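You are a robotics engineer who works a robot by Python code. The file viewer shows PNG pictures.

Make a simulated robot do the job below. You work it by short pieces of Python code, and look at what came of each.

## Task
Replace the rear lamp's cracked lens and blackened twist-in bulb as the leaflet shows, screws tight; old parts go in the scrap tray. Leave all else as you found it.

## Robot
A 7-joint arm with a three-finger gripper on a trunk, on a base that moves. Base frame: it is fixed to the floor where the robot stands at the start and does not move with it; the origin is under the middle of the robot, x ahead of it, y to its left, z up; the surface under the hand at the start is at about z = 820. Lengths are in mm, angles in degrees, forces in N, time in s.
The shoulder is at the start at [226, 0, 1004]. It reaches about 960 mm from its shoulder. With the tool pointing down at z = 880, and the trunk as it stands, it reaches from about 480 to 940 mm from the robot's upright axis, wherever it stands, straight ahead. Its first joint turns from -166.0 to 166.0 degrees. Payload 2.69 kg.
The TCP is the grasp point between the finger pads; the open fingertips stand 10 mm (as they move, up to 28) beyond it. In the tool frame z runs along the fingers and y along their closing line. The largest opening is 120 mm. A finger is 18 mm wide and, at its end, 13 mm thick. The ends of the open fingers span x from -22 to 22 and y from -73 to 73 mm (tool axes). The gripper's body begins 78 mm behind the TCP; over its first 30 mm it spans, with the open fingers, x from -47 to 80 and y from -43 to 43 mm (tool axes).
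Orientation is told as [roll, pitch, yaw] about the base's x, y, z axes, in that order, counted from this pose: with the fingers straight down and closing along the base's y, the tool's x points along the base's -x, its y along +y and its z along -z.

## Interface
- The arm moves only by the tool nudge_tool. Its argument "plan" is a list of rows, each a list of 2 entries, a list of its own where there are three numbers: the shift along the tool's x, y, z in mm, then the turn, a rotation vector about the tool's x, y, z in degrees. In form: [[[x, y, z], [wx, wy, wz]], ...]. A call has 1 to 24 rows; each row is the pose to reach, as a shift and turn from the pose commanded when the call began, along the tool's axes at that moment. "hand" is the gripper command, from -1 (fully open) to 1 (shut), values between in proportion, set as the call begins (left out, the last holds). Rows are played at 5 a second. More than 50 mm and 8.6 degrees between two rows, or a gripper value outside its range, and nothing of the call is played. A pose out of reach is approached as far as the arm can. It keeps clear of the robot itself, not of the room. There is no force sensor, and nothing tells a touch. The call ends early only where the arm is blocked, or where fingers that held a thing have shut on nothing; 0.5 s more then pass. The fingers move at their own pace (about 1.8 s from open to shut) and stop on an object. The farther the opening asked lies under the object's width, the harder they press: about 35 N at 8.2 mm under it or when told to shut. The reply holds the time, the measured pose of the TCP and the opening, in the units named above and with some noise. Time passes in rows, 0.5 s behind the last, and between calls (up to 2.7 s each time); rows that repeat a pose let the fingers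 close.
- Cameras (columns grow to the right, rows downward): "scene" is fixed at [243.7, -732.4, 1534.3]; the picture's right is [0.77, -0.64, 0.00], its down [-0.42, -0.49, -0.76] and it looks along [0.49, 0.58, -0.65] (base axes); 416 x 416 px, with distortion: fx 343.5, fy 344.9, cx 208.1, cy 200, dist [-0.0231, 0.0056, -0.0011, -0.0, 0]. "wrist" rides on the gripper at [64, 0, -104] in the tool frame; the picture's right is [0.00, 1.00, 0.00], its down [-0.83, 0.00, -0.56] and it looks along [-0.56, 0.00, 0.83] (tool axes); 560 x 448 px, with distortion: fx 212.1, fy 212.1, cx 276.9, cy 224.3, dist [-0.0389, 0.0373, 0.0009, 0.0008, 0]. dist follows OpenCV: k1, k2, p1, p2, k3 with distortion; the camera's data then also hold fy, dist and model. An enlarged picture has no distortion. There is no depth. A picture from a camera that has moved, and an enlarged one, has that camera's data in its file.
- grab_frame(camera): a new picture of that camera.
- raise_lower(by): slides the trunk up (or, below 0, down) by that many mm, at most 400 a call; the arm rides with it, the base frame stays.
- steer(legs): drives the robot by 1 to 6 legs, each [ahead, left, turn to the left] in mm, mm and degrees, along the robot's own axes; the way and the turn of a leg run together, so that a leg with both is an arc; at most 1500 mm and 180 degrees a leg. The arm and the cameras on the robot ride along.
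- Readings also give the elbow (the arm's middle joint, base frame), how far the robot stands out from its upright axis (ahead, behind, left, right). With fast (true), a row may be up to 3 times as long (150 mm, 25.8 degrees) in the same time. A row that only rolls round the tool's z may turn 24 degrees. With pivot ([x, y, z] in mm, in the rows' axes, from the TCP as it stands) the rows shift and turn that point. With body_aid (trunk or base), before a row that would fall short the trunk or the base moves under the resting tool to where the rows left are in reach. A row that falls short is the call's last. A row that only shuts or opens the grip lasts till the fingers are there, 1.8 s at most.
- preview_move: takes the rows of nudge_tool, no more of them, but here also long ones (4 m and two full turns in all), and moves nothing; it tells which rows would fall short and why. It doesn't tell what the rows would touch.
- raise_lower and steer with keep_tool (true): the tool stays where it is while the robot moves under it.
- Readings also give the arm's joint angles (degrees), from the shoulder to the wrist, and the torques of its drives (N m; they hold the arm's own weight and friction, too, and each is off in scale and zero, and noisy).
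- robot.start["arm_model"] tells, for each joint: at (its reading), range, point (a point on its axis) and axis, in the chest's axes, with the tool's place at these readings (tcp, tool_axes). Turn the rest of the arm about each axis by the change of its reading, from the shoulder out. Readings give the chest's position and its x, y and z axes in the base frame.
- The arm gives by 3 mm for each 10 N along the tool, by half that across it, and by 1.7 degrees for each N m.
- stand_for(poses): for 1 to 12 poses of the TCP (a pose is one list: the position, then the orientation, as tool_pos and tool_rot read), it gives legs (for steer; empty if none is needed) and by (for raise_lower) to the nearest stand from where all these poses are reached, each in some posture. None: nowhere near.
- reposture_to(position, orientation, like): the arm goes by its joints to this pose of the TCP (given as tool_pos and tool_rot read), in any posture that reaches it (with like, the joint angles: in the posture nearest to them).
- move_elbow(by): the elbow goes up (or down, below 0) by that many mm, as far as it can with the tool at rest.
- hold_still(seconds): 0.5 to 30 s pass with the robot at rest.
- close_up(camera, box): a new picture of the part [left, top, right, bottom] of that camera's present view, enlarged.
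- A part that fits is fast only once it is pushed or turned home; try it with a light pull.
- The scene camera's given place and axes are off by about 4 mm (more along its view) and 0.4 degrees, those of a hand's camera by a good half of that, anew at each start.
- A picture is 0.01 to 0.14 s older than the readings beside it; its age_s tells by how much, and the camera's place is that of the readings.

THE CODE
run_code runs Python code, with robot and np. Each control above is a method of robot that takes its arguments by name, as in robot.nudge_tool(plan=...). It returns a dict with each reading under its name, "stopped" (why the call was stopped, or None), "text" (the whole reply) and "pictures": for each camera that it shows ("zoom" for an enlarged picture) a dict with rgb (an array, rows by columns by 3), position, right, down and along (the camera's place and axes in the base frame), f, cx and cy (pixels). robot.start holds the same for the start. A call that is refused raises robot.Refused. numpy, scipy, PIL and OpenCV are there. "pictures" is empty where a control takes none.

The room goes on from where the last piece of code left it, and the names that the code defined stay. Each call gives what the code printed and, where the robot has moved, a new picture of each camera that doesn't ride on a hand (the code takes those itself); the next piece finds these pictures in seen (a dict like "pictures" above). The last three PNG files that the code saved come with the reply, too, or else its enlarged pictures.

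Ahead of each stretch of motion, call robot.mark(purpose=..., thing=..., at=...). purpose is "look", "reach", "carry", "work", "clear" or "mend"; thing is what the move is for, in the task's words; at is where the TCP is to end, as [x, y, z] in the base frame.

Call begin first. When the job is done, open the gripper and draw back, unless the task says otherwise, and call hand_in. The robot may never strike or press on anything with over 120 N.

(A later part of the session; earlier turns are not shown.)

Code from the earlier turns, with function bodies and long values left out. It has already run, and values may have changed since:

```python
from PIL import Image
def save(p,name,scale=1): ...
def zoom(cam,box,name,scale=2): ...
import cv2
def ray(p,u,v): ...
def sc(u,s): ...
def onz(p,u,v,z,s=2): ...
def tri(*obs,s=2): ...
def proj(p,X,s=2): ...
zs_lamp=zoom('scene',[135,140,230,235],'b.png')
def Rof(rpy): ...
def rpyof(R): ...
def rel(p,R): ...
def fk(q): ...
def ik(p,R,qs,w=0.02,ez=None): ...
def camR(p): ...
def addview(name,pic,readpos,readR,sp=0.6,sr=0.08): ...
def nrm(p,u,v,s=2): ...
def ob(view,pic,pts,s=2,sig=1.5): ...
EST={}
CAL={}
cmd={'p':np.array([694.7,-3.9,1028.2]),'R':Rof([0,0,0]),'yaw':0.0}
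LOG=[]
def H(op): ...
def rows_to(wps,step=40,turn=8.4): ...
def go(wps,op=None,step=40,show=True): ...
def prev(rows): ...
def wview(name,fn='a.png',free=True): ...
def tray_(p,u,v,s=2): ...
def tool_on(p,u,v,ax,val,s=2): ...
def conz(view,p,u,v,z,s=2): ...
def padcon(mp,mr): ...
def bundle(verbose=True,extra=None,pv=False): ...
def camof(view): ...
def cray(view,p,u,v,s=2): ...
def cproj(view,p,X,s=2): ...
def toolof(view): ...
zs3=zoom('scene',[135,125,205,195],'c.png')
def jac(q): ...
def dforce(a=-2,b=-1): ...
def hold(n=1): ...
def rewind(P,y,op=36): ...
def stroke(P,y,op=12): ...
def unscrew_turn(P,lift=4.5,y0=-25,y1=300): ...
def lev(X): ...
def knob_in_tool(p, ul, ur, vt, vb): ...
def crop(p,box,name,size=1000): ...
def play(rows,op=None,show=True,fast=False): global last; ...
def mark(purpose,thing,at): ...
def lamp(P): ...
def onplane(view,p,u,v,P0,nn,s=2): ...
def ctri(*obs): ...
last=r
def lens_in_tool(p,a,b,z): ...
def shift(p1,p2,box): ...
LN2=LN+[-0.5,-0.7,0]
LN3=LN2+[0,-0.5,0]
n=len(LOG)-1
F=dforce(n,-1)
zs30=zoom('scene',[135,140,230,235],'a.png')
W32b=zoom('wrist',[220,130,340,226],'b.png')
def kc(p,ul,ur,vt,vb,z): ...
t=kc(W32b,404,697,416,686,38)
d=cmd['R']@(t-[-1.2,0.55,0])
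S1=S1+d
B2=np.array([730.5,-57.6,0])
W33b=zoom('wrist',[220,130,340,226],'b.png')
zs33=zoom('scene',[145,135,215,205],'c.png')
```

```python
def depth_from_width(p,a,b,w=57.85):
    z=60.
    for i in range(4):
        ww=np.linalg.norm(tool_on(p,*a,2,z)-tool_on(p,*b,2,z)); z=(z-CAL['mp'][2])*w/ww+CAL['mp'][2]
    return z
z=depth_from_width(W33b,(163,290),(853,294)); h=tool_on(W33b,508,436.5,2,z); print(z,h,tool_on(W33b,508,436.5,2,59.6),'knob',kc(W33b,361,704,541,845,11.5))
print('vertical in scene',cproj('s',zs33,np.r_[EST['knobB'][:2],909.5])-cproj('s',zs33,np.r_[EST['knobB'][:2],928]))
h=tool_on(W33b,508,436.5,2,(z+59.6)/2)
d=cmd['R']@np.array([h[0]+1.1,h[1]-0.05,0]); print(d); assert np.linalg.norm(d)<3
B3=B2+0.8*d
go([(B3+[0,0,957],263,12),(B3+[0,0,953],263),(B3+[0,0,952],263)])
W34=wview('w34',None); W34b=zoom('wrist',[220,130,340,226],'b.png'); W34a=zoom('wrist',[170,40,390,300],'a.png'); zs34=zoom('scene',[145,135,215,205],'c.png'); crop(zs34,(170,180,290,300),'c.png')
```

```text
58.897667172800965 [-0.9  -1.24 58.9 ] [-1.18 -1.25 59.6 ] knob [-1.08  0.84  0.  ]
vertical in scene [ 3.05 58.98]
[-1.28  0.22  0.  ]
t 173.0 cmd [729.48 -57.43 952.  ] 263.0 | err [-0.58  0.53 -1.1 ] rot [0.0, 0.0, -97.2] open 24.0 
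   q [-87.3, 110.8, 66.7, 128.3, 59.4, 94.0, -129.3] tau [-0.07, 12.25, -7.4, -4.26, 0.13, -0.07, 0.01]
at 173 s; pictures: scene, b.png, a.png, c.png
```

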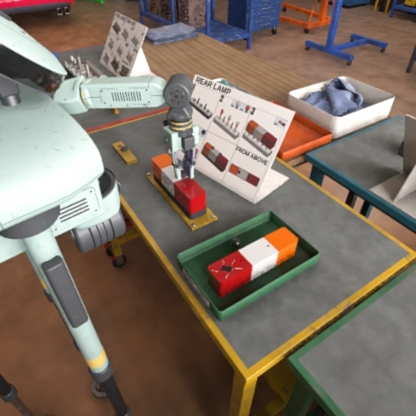

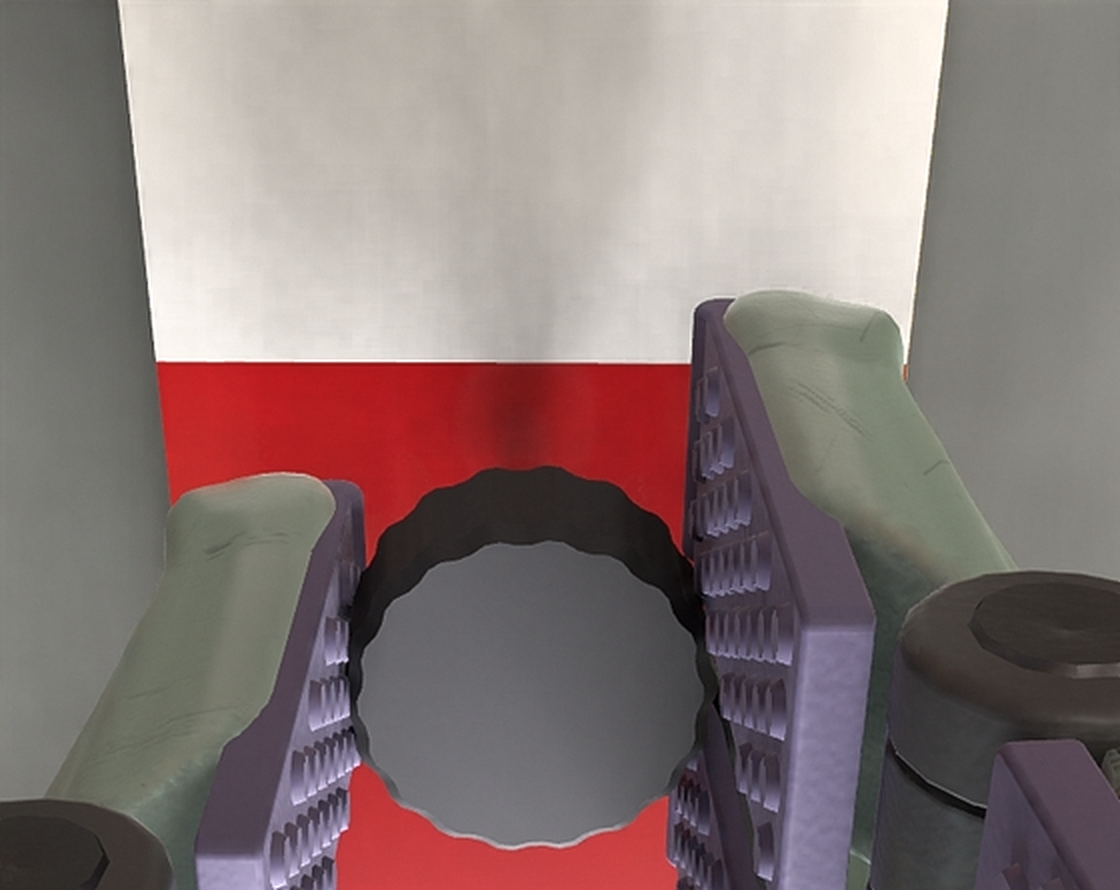

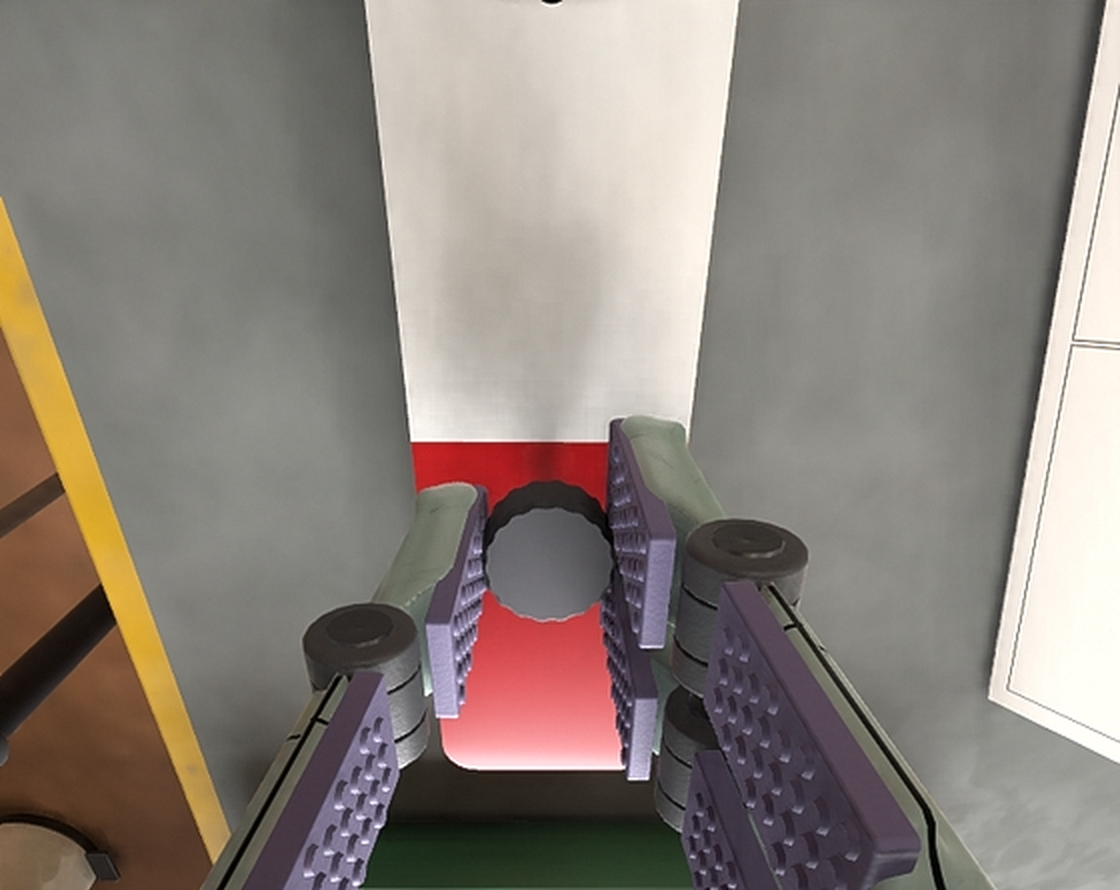

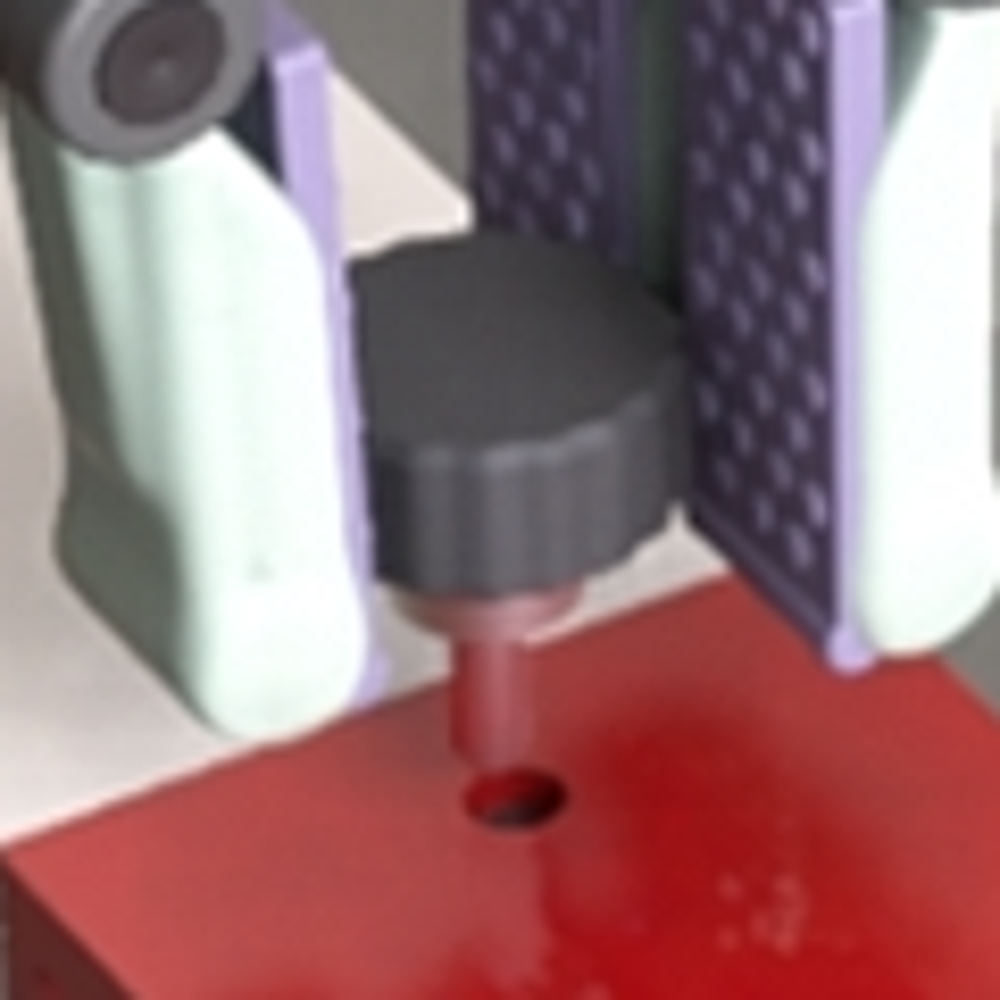

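```python
z=depth_from_width(W34b,(158,362),(904,366)); m=(tool_on(W34b,158,362,2,z)+tool_on(W34b,904,366,2,z))/2; print(z,m-[13,0,0])
z0=depth_from_width(W33b,(163,290),(853,294)); print('check',(tool_on(W33b,163,290,2,z0)+tool_on(W33b,853,294,2,z0))/2-[13,0,0])
h=m-[13,0,0]; d=cmd['R']@np.array([np.clip(h[0]+1.0,-1,1)*0.7,0.85,0]); print(d)
B4=B3+d; n=len(LOG)-1
go([(B4+[0,0,951],263),(B4+[0,0,944],263)],step=2.4); F=dforce(n,-1); print(F)
W35b=zoom('wrist',[220,130,340,226],'b.png'); zs35=zoom('scene',[145,135,215,205],'c.png'); crop(zs35,(170,180,290,300),'c.png')
```

```text
43.53899657969157 [-2.04  0.72 43.54]
check [-1.22 -1.2  58.9 ]
[ 0.76 -0.8   0.  ]
t 174.2 cmd [730.23 -58.23 944.  ] 263.0 | err [ 0.57  0.63 -0.3 ] rot [0.0, 0.0, -97.2] open 24.0 
   q [-87.0, 110.5, 67.8, 128.9, 60.3, 93.1, -129.6] tau [0.24, 12.25, -6.93, -4.06, 0.35, 0.02, -0.04]
[ 0.65  0.15 -1.67 -0.11]
at 174 s; pictures: scene, b.png, c.png
```

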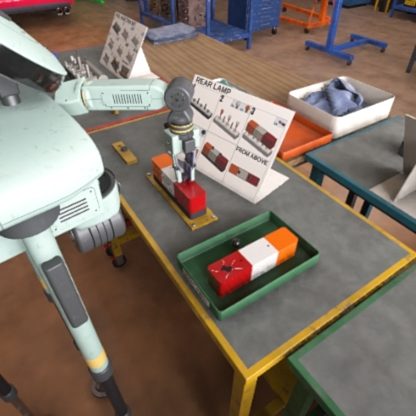

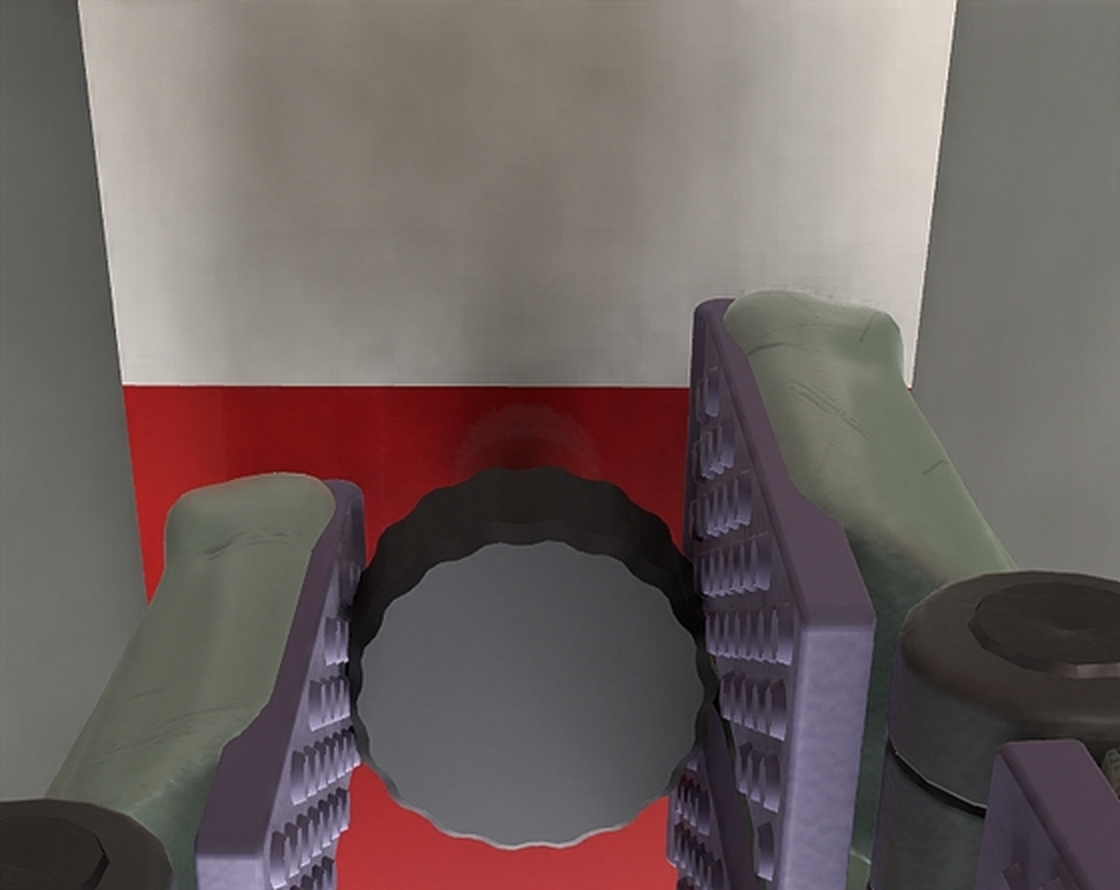

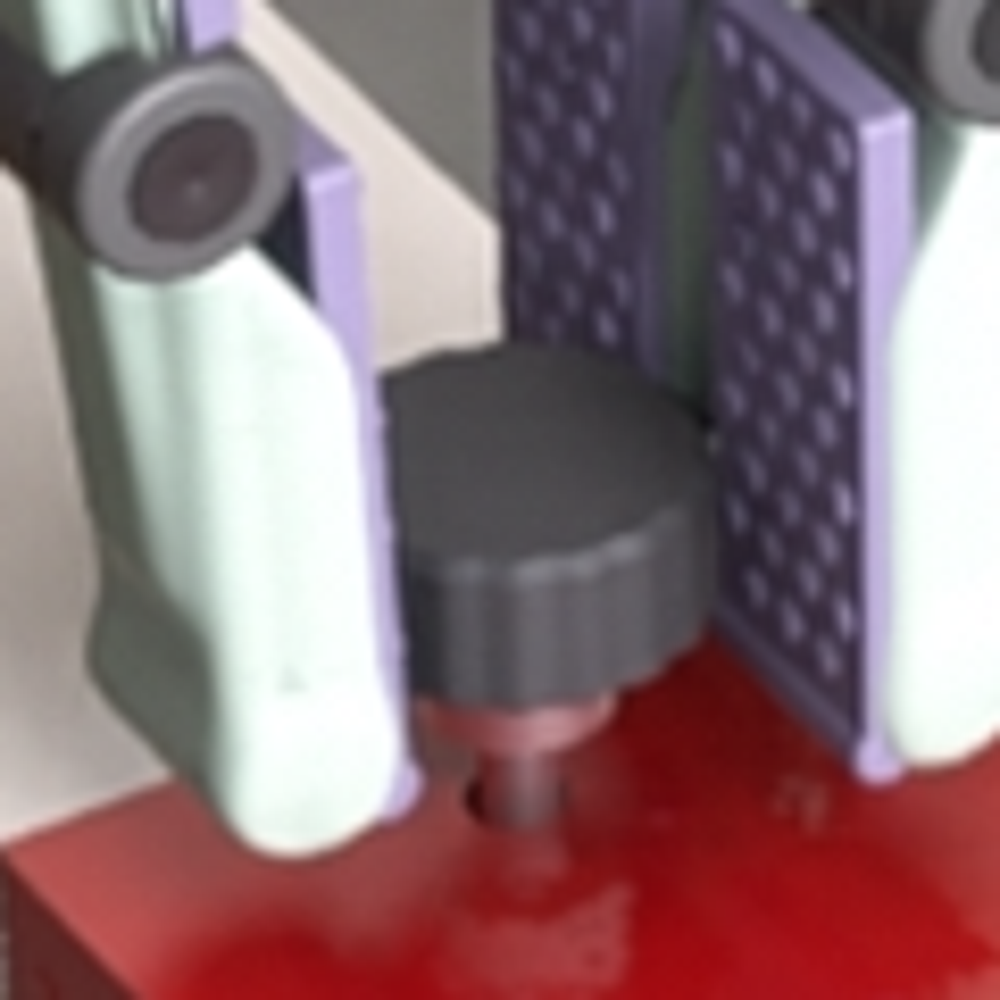

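```python
B5=np.array([729.5,-58.7,0])
mark('work','lens screw',B5+[0,0,937])
n=len(LOG)-1
go([(B5+[0,0,938.5],263)],step=2.8); print(dforce(n,-1))
z=zoom('scene',[145,135,215,205],'a.png'); crop(z,(170,180,290,300),'a.png')
play(rows_to([(B5+[0,0,938.5],-33)]))
zoom('wrist',[220,130,340,226],'b.png')
rewind(B5+[0,0,940],294)
z=zoom('scene',[145,135,215,205],'c.png'); crop(z,(170,180,290,300),'c.png'); KZ=[z]
```

```text
t 174.7 cmd [729.5 -58.7 938.5] 263.0 | err [0.8 1.3 2.8] rot [0.2, -0.1, -97.2] open 24.0 
   q [-87.2, 110.2, 68.1, 129.4, 60.7, 92.7, -129.7] tau [-0.11, 12.68, -5.38, -3.16, -0.03, 0.82, 0.01]
[-2.69  1.56 -2.85 -0.09]
t 177.8 cmd [729.5 -58.7 938.5] -33.0 | err [-0.5  0.8  1.1] rot [0.0, 0.0, -32.9] open 24.0 
   q [-81.6, 98.8, 63.6, 129.2, 65.8, 104.1, 160.1] tau [-0.82, 13.72, -6.28, -2.81, -0.01, 0.66, 0.05]
t 181.6 cmd [729.5 -58.7 940. ] 294.0 | err [ 1.  -0.5  0. ] rot [0.2, 0.1, -66.1] open 36.4 
   q [-88.0, 112.5, 68.8, 129.4, 59.7, 90.9, -159.8] tau [-0.1, 12.68, -6.96, -4.16, 0.02, -0.02, -0.01]
at 182 s; pictures: scene, a.png, b.png, c.png
```

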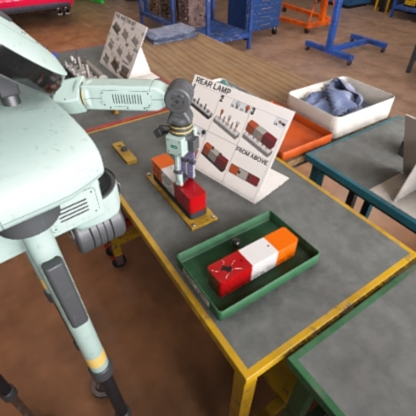

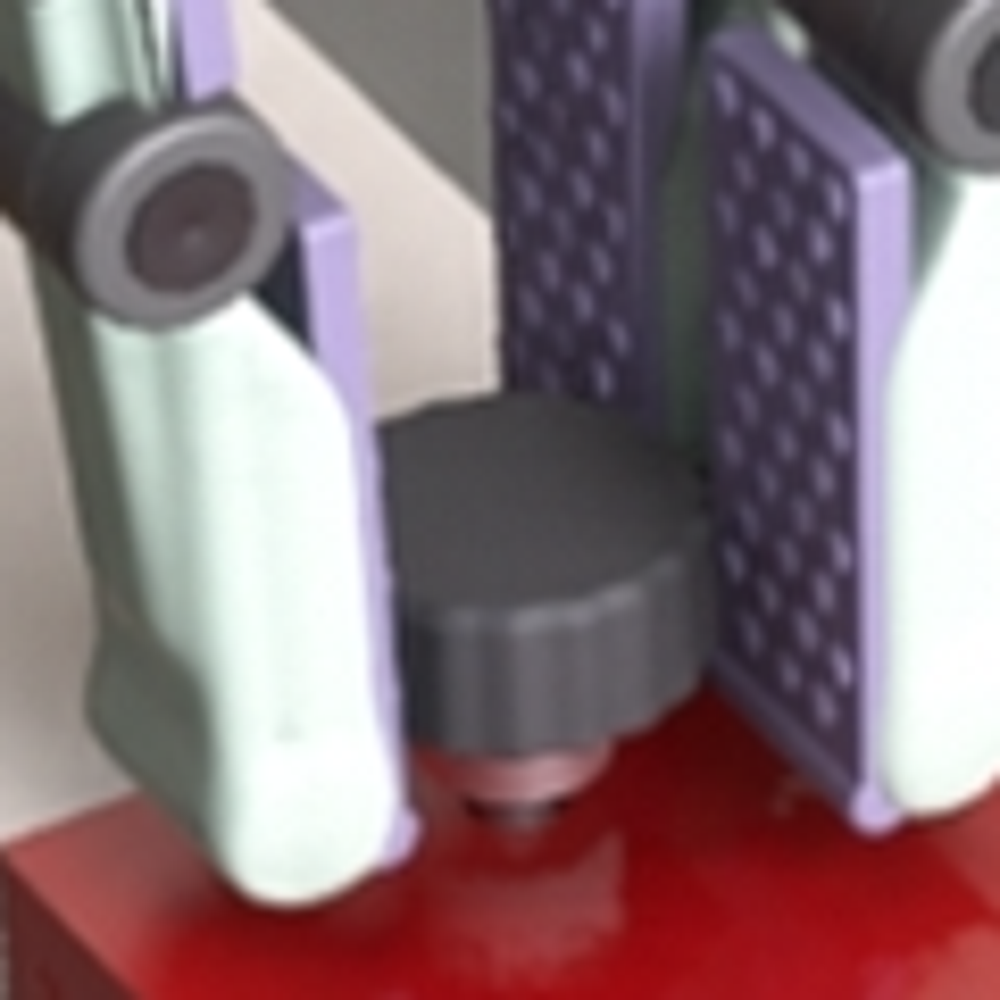

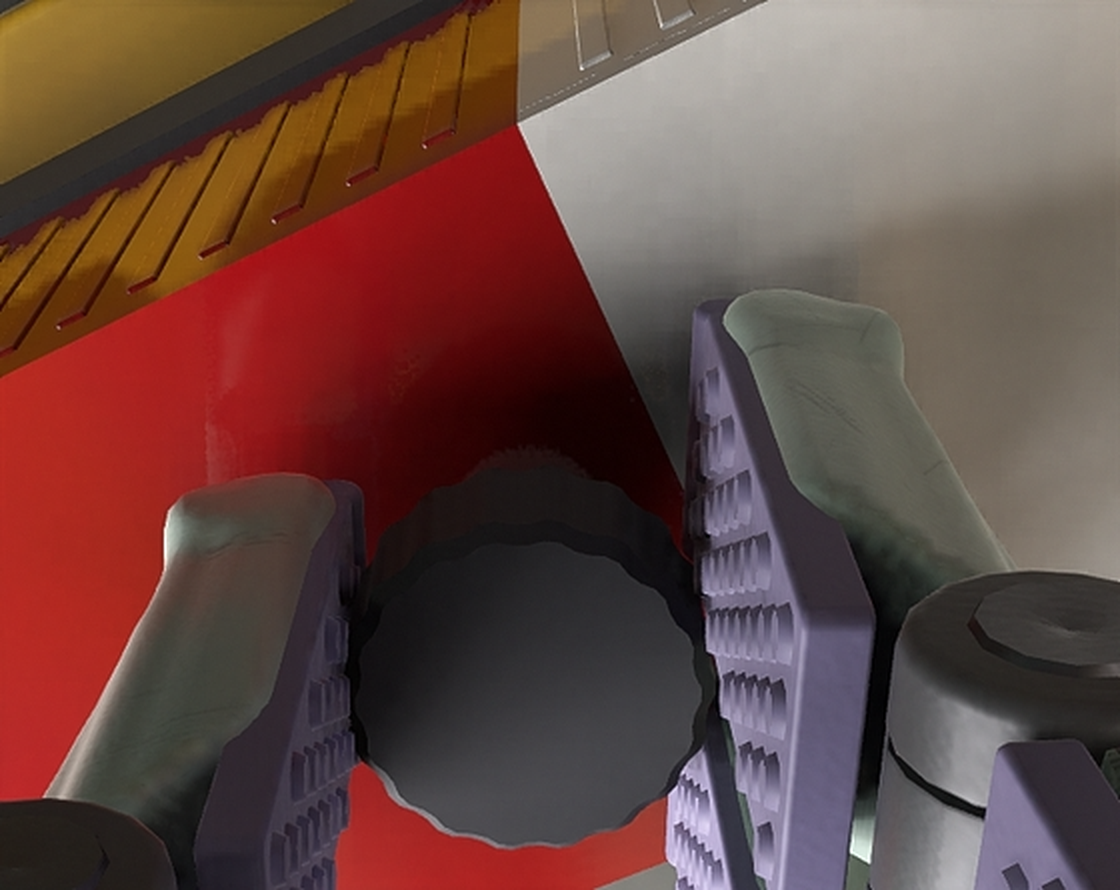

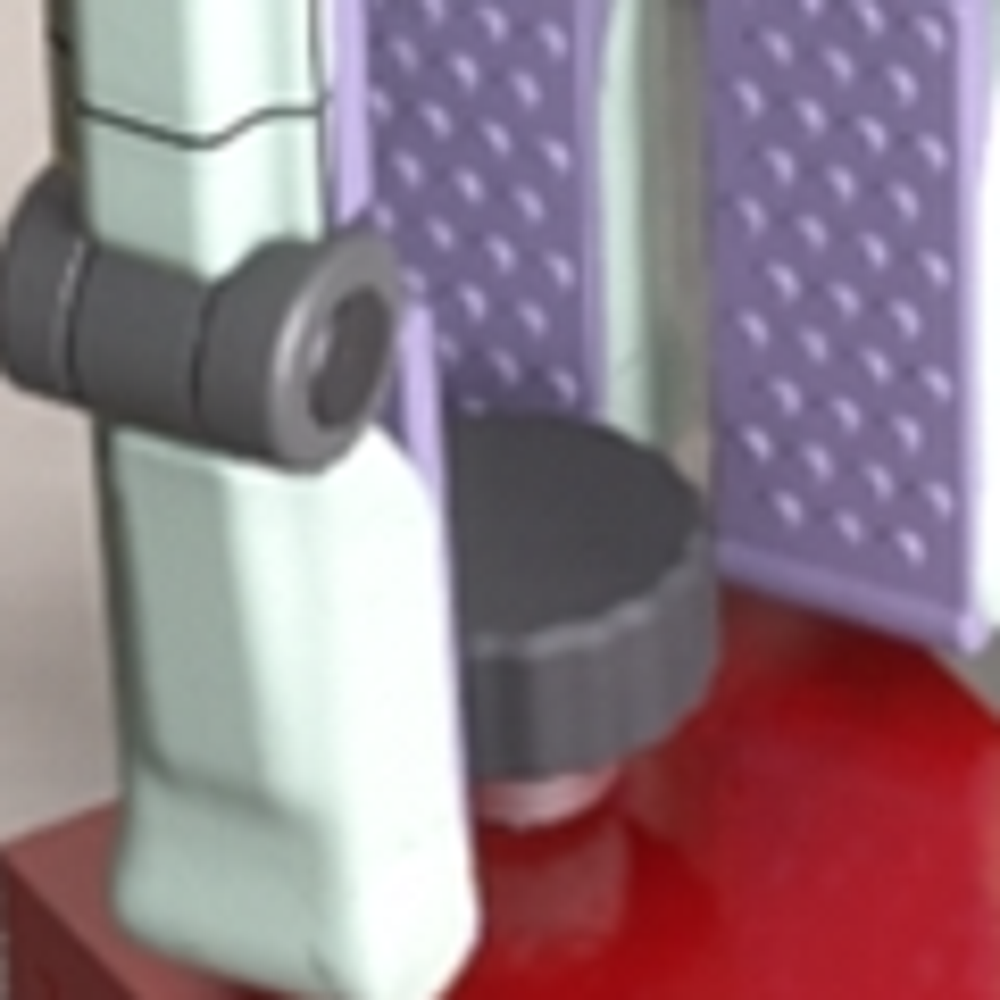

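```python
def screw_turn(P,y1,press=1.5):
    play(hold(),op=12,show=False)
    Q=P-[0,0,press]; y0=cmd['yaw']
    play(rows_to([(Q,y0-8),(Q,y1)]))
    return last['joint torques'][6],(last['tool_rot'][2]-y1+180)%360-180
for k in range(3):
    tq,lag=screw_turn(cmd['p'].copy(),-35); print('torque',tq,'lag',lag)
    if tq>0.2: break
    rewind(B5+[0,0,939.3-0.7*k],294)
    z=zoom('scene',[145,135,215,205],'abc'[k]+'.png'); crop(z,(170,180,290,300),'abc'[k]+'.png'); KZ.append(z)
    print('knob shift',shift(KZ[0],z,(228,226,250,240)))
```

```text
t 186.2 cmd [729.5 -58.7 938.5] -35.0 | err [ 1.  -0.6  1.5] rot [-0.2, 0.2, -35.0] open 23.9 
   q [-82.6, 100.7, 64.6, 129.3, 65.0, 102.2, 163.2] tau [0.33, 12.81, -6.96, -2.66, -0.01, 0.24, 0.06]
torque 0.06 lag 0.0
t 190.1 cmd [729.5 -58.7 939.3] 294.0 | err [ 0.8 -0.4  0.8] rot [0.0, -0.1, -66.2] open 35.6 
   q [-87.8, 111.9, 68.9, 129.5, 60.0, 91.2, -160.0] tau [0.53, 12.44, -7.22, -4.31, 0.13, -0.05, -0.04]
knob shift (array([-1.67,  2.  ]), 0.98)
t 194.4 cmd [729.5 -58.7 937.8] -35.0 | err [0.7 0.5 1.4] rot [-0.1, 0.2, -35.2] open 24.5 
   q [-82.8, 101.1, 64.9, 129.4, 65.0, 101.7, 163.5] tau [-0.48, 13.36, -6.79, -3.04, -0.49, 1.0, 0.09]
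torque 0.09 lag -0.19999999999998863
t 198.5 cmd [729.5 -58.7 938.6] 294.0 | err [0.7 0.9 0.2] rot [-0.2, -0.1, -65.9] open 36.8 
   q [-87.6, 111.4, 69.0, 129.4, 60.1, 91.5, -160.4] tau [0.28, 12.69, -7.11, -4.5, 0.05, 0.12, 0.06]
knob shift (array([-0.33,  5.  ]), 0.98)
t 203.0 cmd [729.5 -58.7 937.1] -35.0 | err [1.7 0.5 1.3] rot [-0.1, 0.2, -35.2] open 23.6 
   q [-82.9, 101.2, 65.0, 129.4, 64.9, 101.5, 163.6] tau [0.74, 13.48, -7.24, -3.57, -0.07, 0.33, 0.01]
torque 0.01 lag -0.19999999999998863
t 207.1 cmd [729.5 -58.7 937.9] 294.0 | err [-0.3  0.2  0.7] rot [-0.2, -0.1, -66.1] open 35.4 
   q [-87.6, 111.9, 69.2, 129.4, 60.0, 91.0, -160.1] tau [0.23, 12.94, -7.67, -4.0, 0.18, -0.09, -0.04]
knob shift (array([1.33, 7.67]), 0.99)
at 207 s; pictures: scene, a.png, b.png, c.png
```

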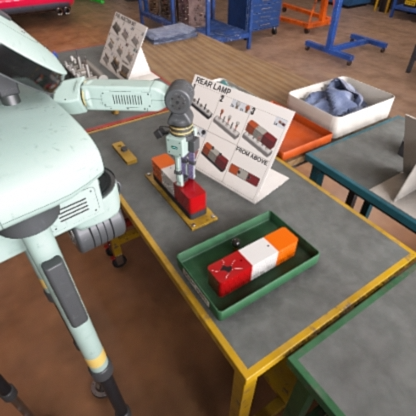

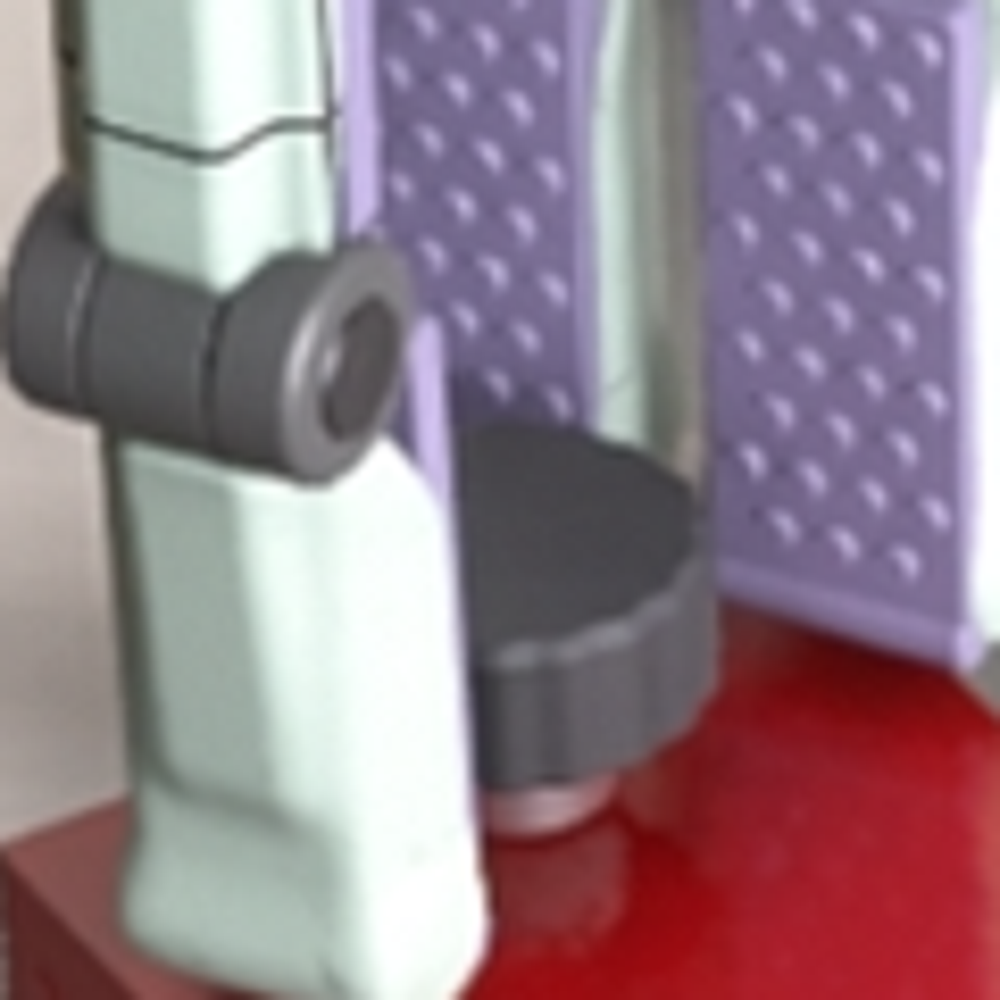

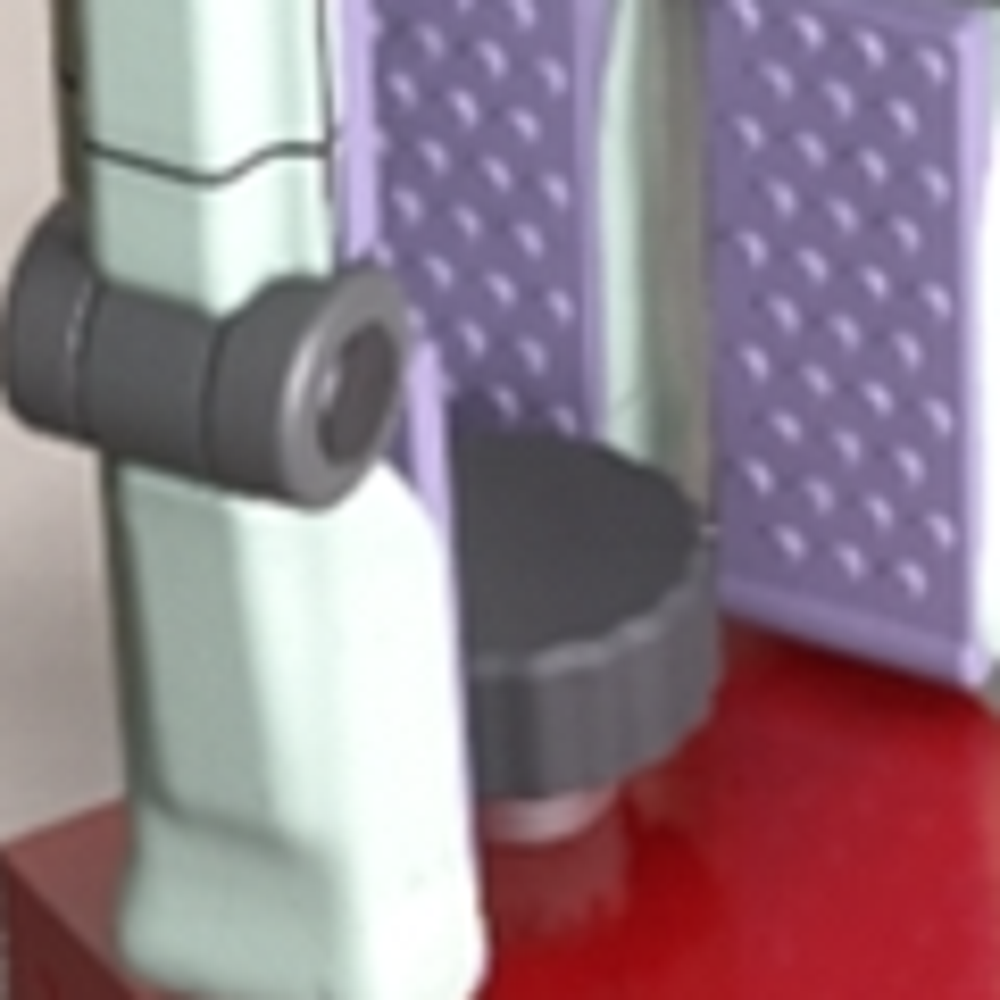

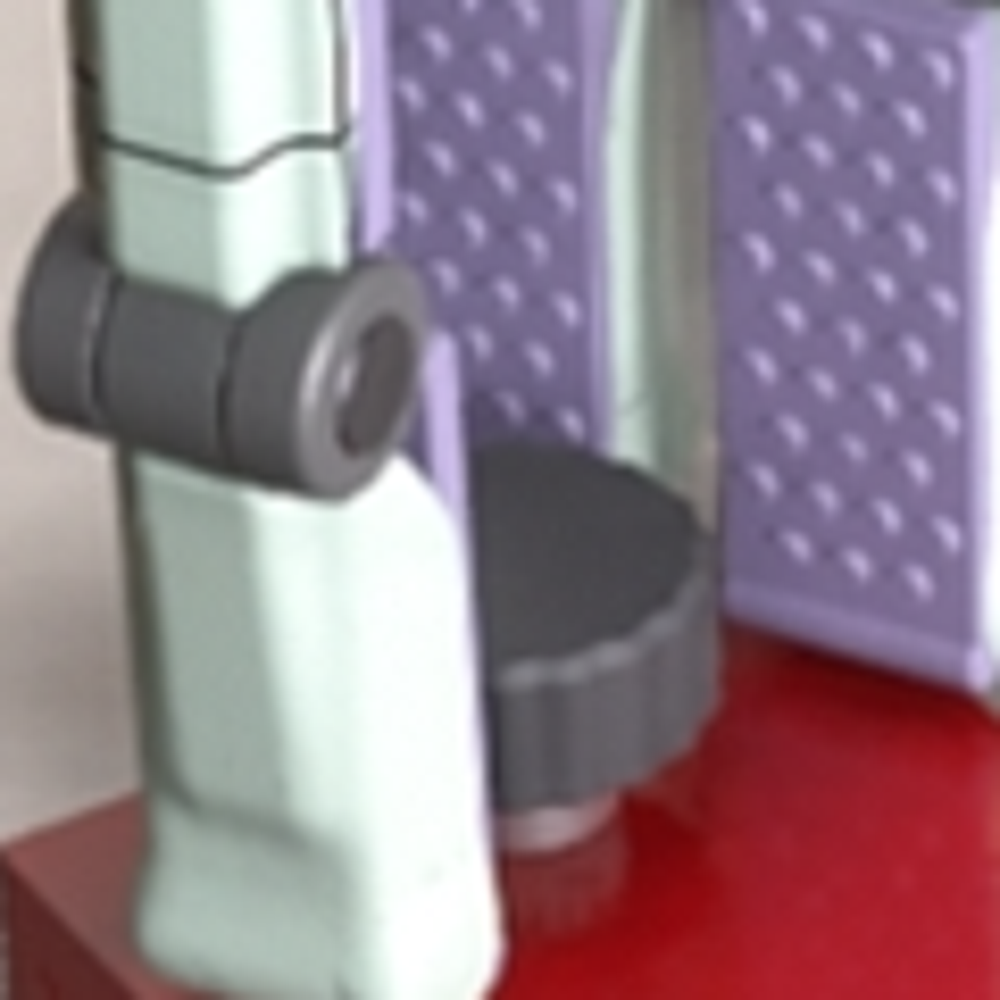

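```python
def knurl(p):
    # phase of the knob's ribs in the hand camera, from the far rim of its top face
    g=cv2.cvtColor(p['rgb'].astype(np.uint8),cv2.COLOR_RGB2LAB).astype(np.float32)
    return g
def tighten(P,first,step=40,ymin=-35,thr=0.25):
    play(hold(),op=12,show=False); y=cmd['yaw']; pics=[zoom('wrist',[245,170,307,230],'a.png')]
    rows=rows_to([(P,y-8),(P,y-first)])
    while True:
        play(rows,show=False); y=cmd['yaw']
        tq=last['joint torques'][6]; lag=(last['tool_rot'][2]-y+180)%360-180
        print(y,'torque',tq,'lag',round(lag,2),'open',last['opening']); pics.append(zoom('wrist',[245,170,307,230],'a.png'))
        if tq>thr or y<=ymin: break
        rows=rows_to([(P,max(ymin,y-step))])
    return pics
def sheet(pics,name):
    ims=[cv2.resize(p['rgb'].astype(np.uint8),(400,388)) for p in pics[-6:]]
    while len(ims)%3: ims.append(np.zeros_like(ims[0]))
    Image.fromarray(np.concatenate([np.concatenate(ims[i:i+3],1) for i in range(0,len(ims),3)],0)).save(name)
pics=tighten(B5+[0,0,937],78); sheet(pics,'a.png')
z=zoom('scene',[145,135,215,205],'c.png'); crop(z,(170,180,290,300),'c.png')
```

```text
216.0 torque 0.01 lag -0.2 open 24.1
176.0 torque 0.08 lag 0.0 open 24.1
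136.0 torque 0.13 lag -0.1 open 24.1
96.0 torque 0.34 lag 0.3 open 24.1
at 212 s; pictures: scene, a.png, c.png
```

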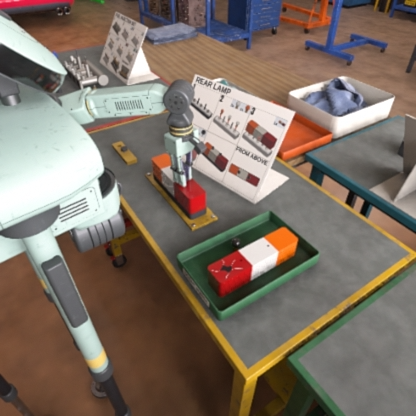

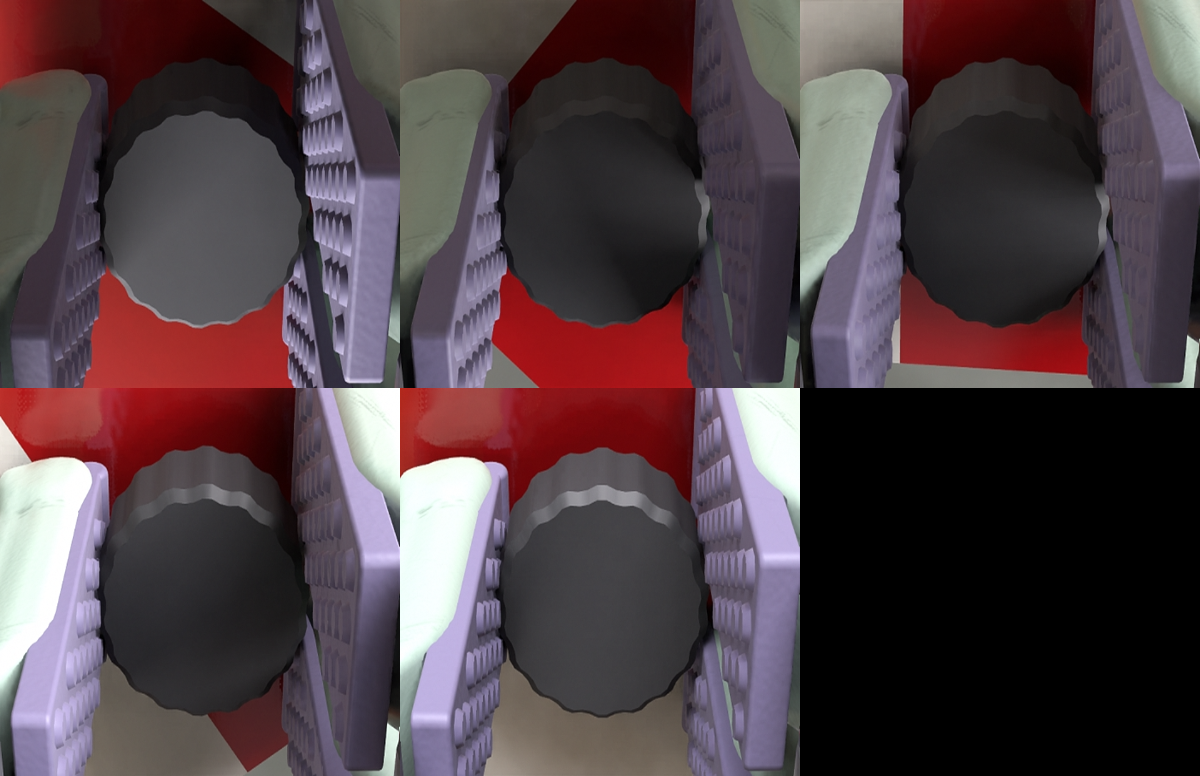

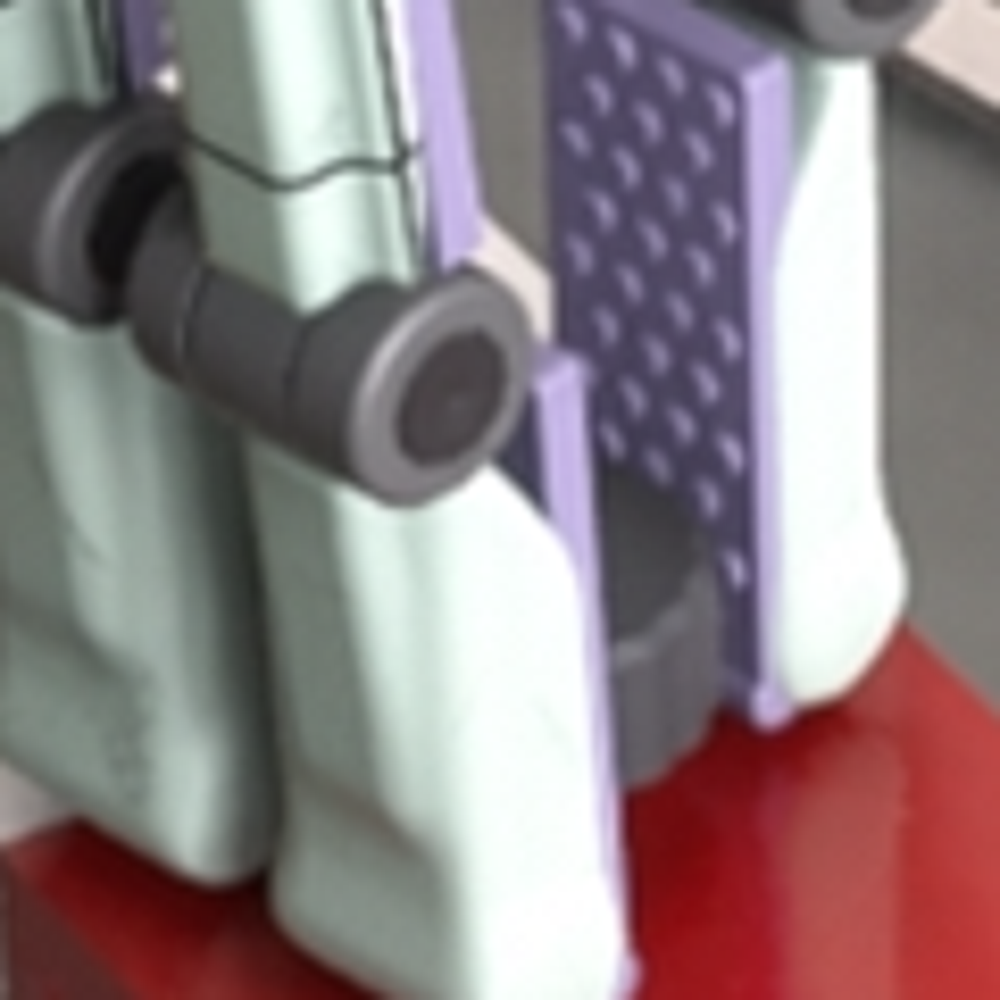

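```python
P=cmd['p'].copy(); play([(P,86)]); pics.append(zoom('wrist',[245,170,307,230],'a.png')); sheet(pics[-3:],'a.png')
```

```text
t 212.4 cmd [729.5 -58.7 937. ] 86 | err [0.8 1.  1.2] rot [-0.1, 0.0, 86.4] open 24.1 
   q [-84.0, 103.3, 66.0, 129.5, 64.3, 99.1, 43.0] tau [0.45, 13.77, -7.07, -1.6, -0.92, 0.82, 0.37]
at 212 s; pictures: scene, a.png
```

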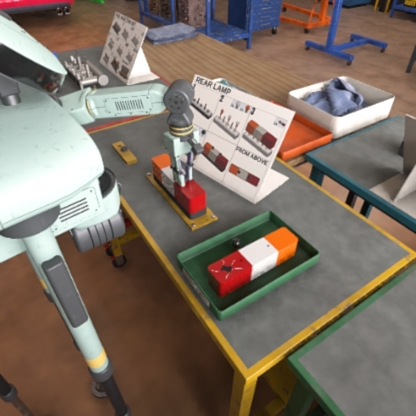

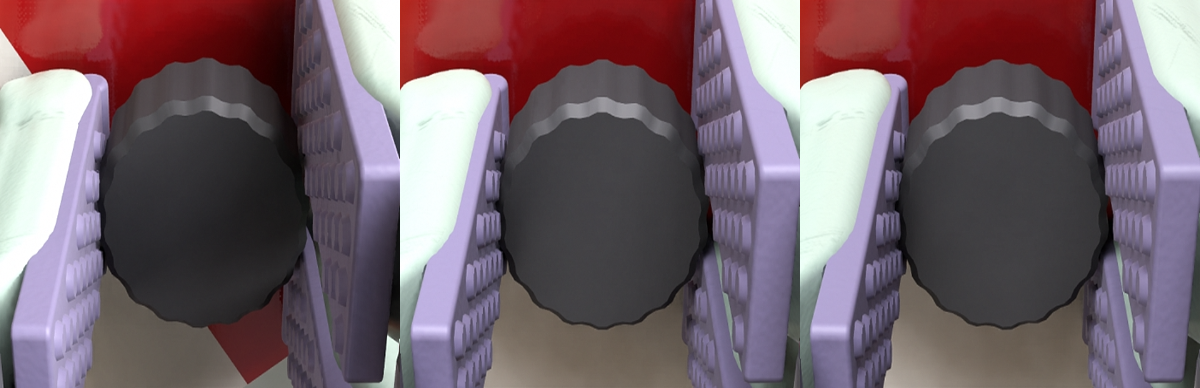

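```python
play([(P,74)]); pics.append(zoom('wrist',[245,170,307,230],'a.png')); sheet(pics[-3:],'a.png')
```

```text
t 212.9 cmd [729.5 -58.7 937. ] 74 | err [0.7 0.7 1.1] rot [-0.4, -0.1, 74.1] open 24.1 
   q [-84.8, 104.9, 66.5, 129.7, 63.6, 97.4, 56.1] tau [0.22, 13.73, -7.03, -2.52, -0.89, 0.9, 0.25]
at 213 s; pictures: scene, a.png
```

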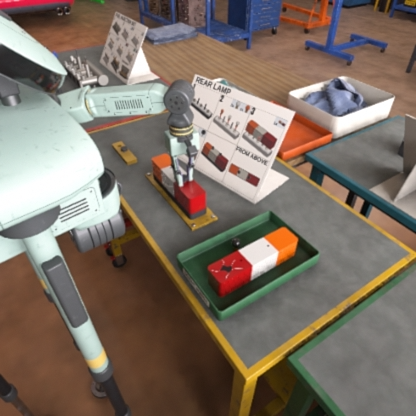

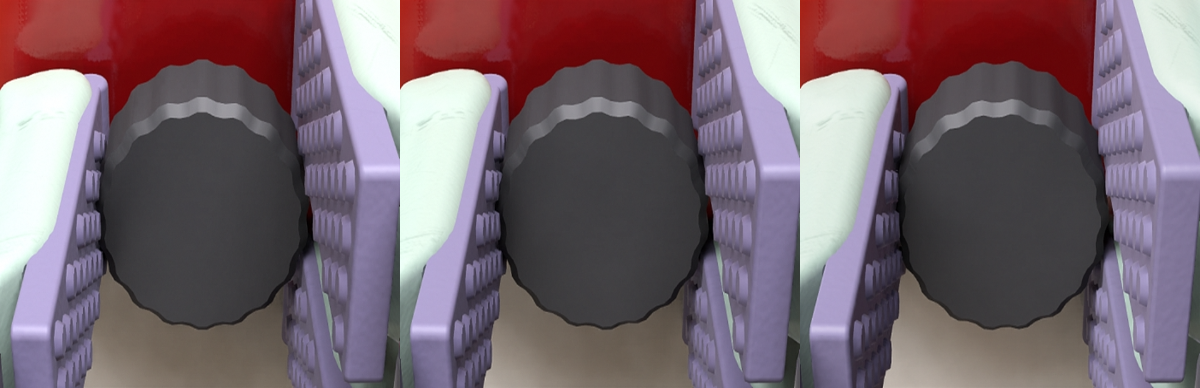

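```python
mark('clear','lens screw',B5+[0,0,965])
play(hold(),op=39)
S2=np.array([722.0+5.6,268.2+44.6,0])
mark('reach','second lens screw',S2+[0,0,863])
rows=rows_to([(B5+[0,0,964],74,14),([730,-35,980],88),([730,130,972],180),([728.5,270,930],252),(S2+[0,-6,903],263,28),(S2+[0,0,892],263),(S2+[0,0,888],263)],step=38,turn=19)
print(len(rows)); play(rows,fast=True)
W36=wview('w36',None); W36b=zoom('wrist',[220,130,340,226],'b.png'); z=zoom('scene',[135,125,205,195],'c.png'); print('knob B vs as found',shift(zs3,z,(262,288,320,345)))
```

```text
t 213.7 cmd [729.5 -58.7 937. ] 74 | err [-0.2  1.7  1.7] rot [0.0, -0.1, 73.9] open 38.7 
   q [-84.7, 105.0, 66.6, 129.6, 63.5, 97.7, 56.2] tau [0.69, 13.46, -7.42, -3.88, 0.08, 0.1, -0.06]
16
t 217.3 cmd [727.6 312.8 888. ] 263.0 | err [-0.1  1.5  0.7] rot [-0.2, -0.1, -97.0] open 38.7 
   q [-100.2, 108.4, 91.6, 86.6, 71.5, 89.8, -69.3] tau [0.01, 20.22, -9.09, -2.53, 0.12, -0.1, -0.01]
knob B vs as found (array([0., 0.]), 0.98)
at 217 s; pictures: scene, b.png, c.png
```

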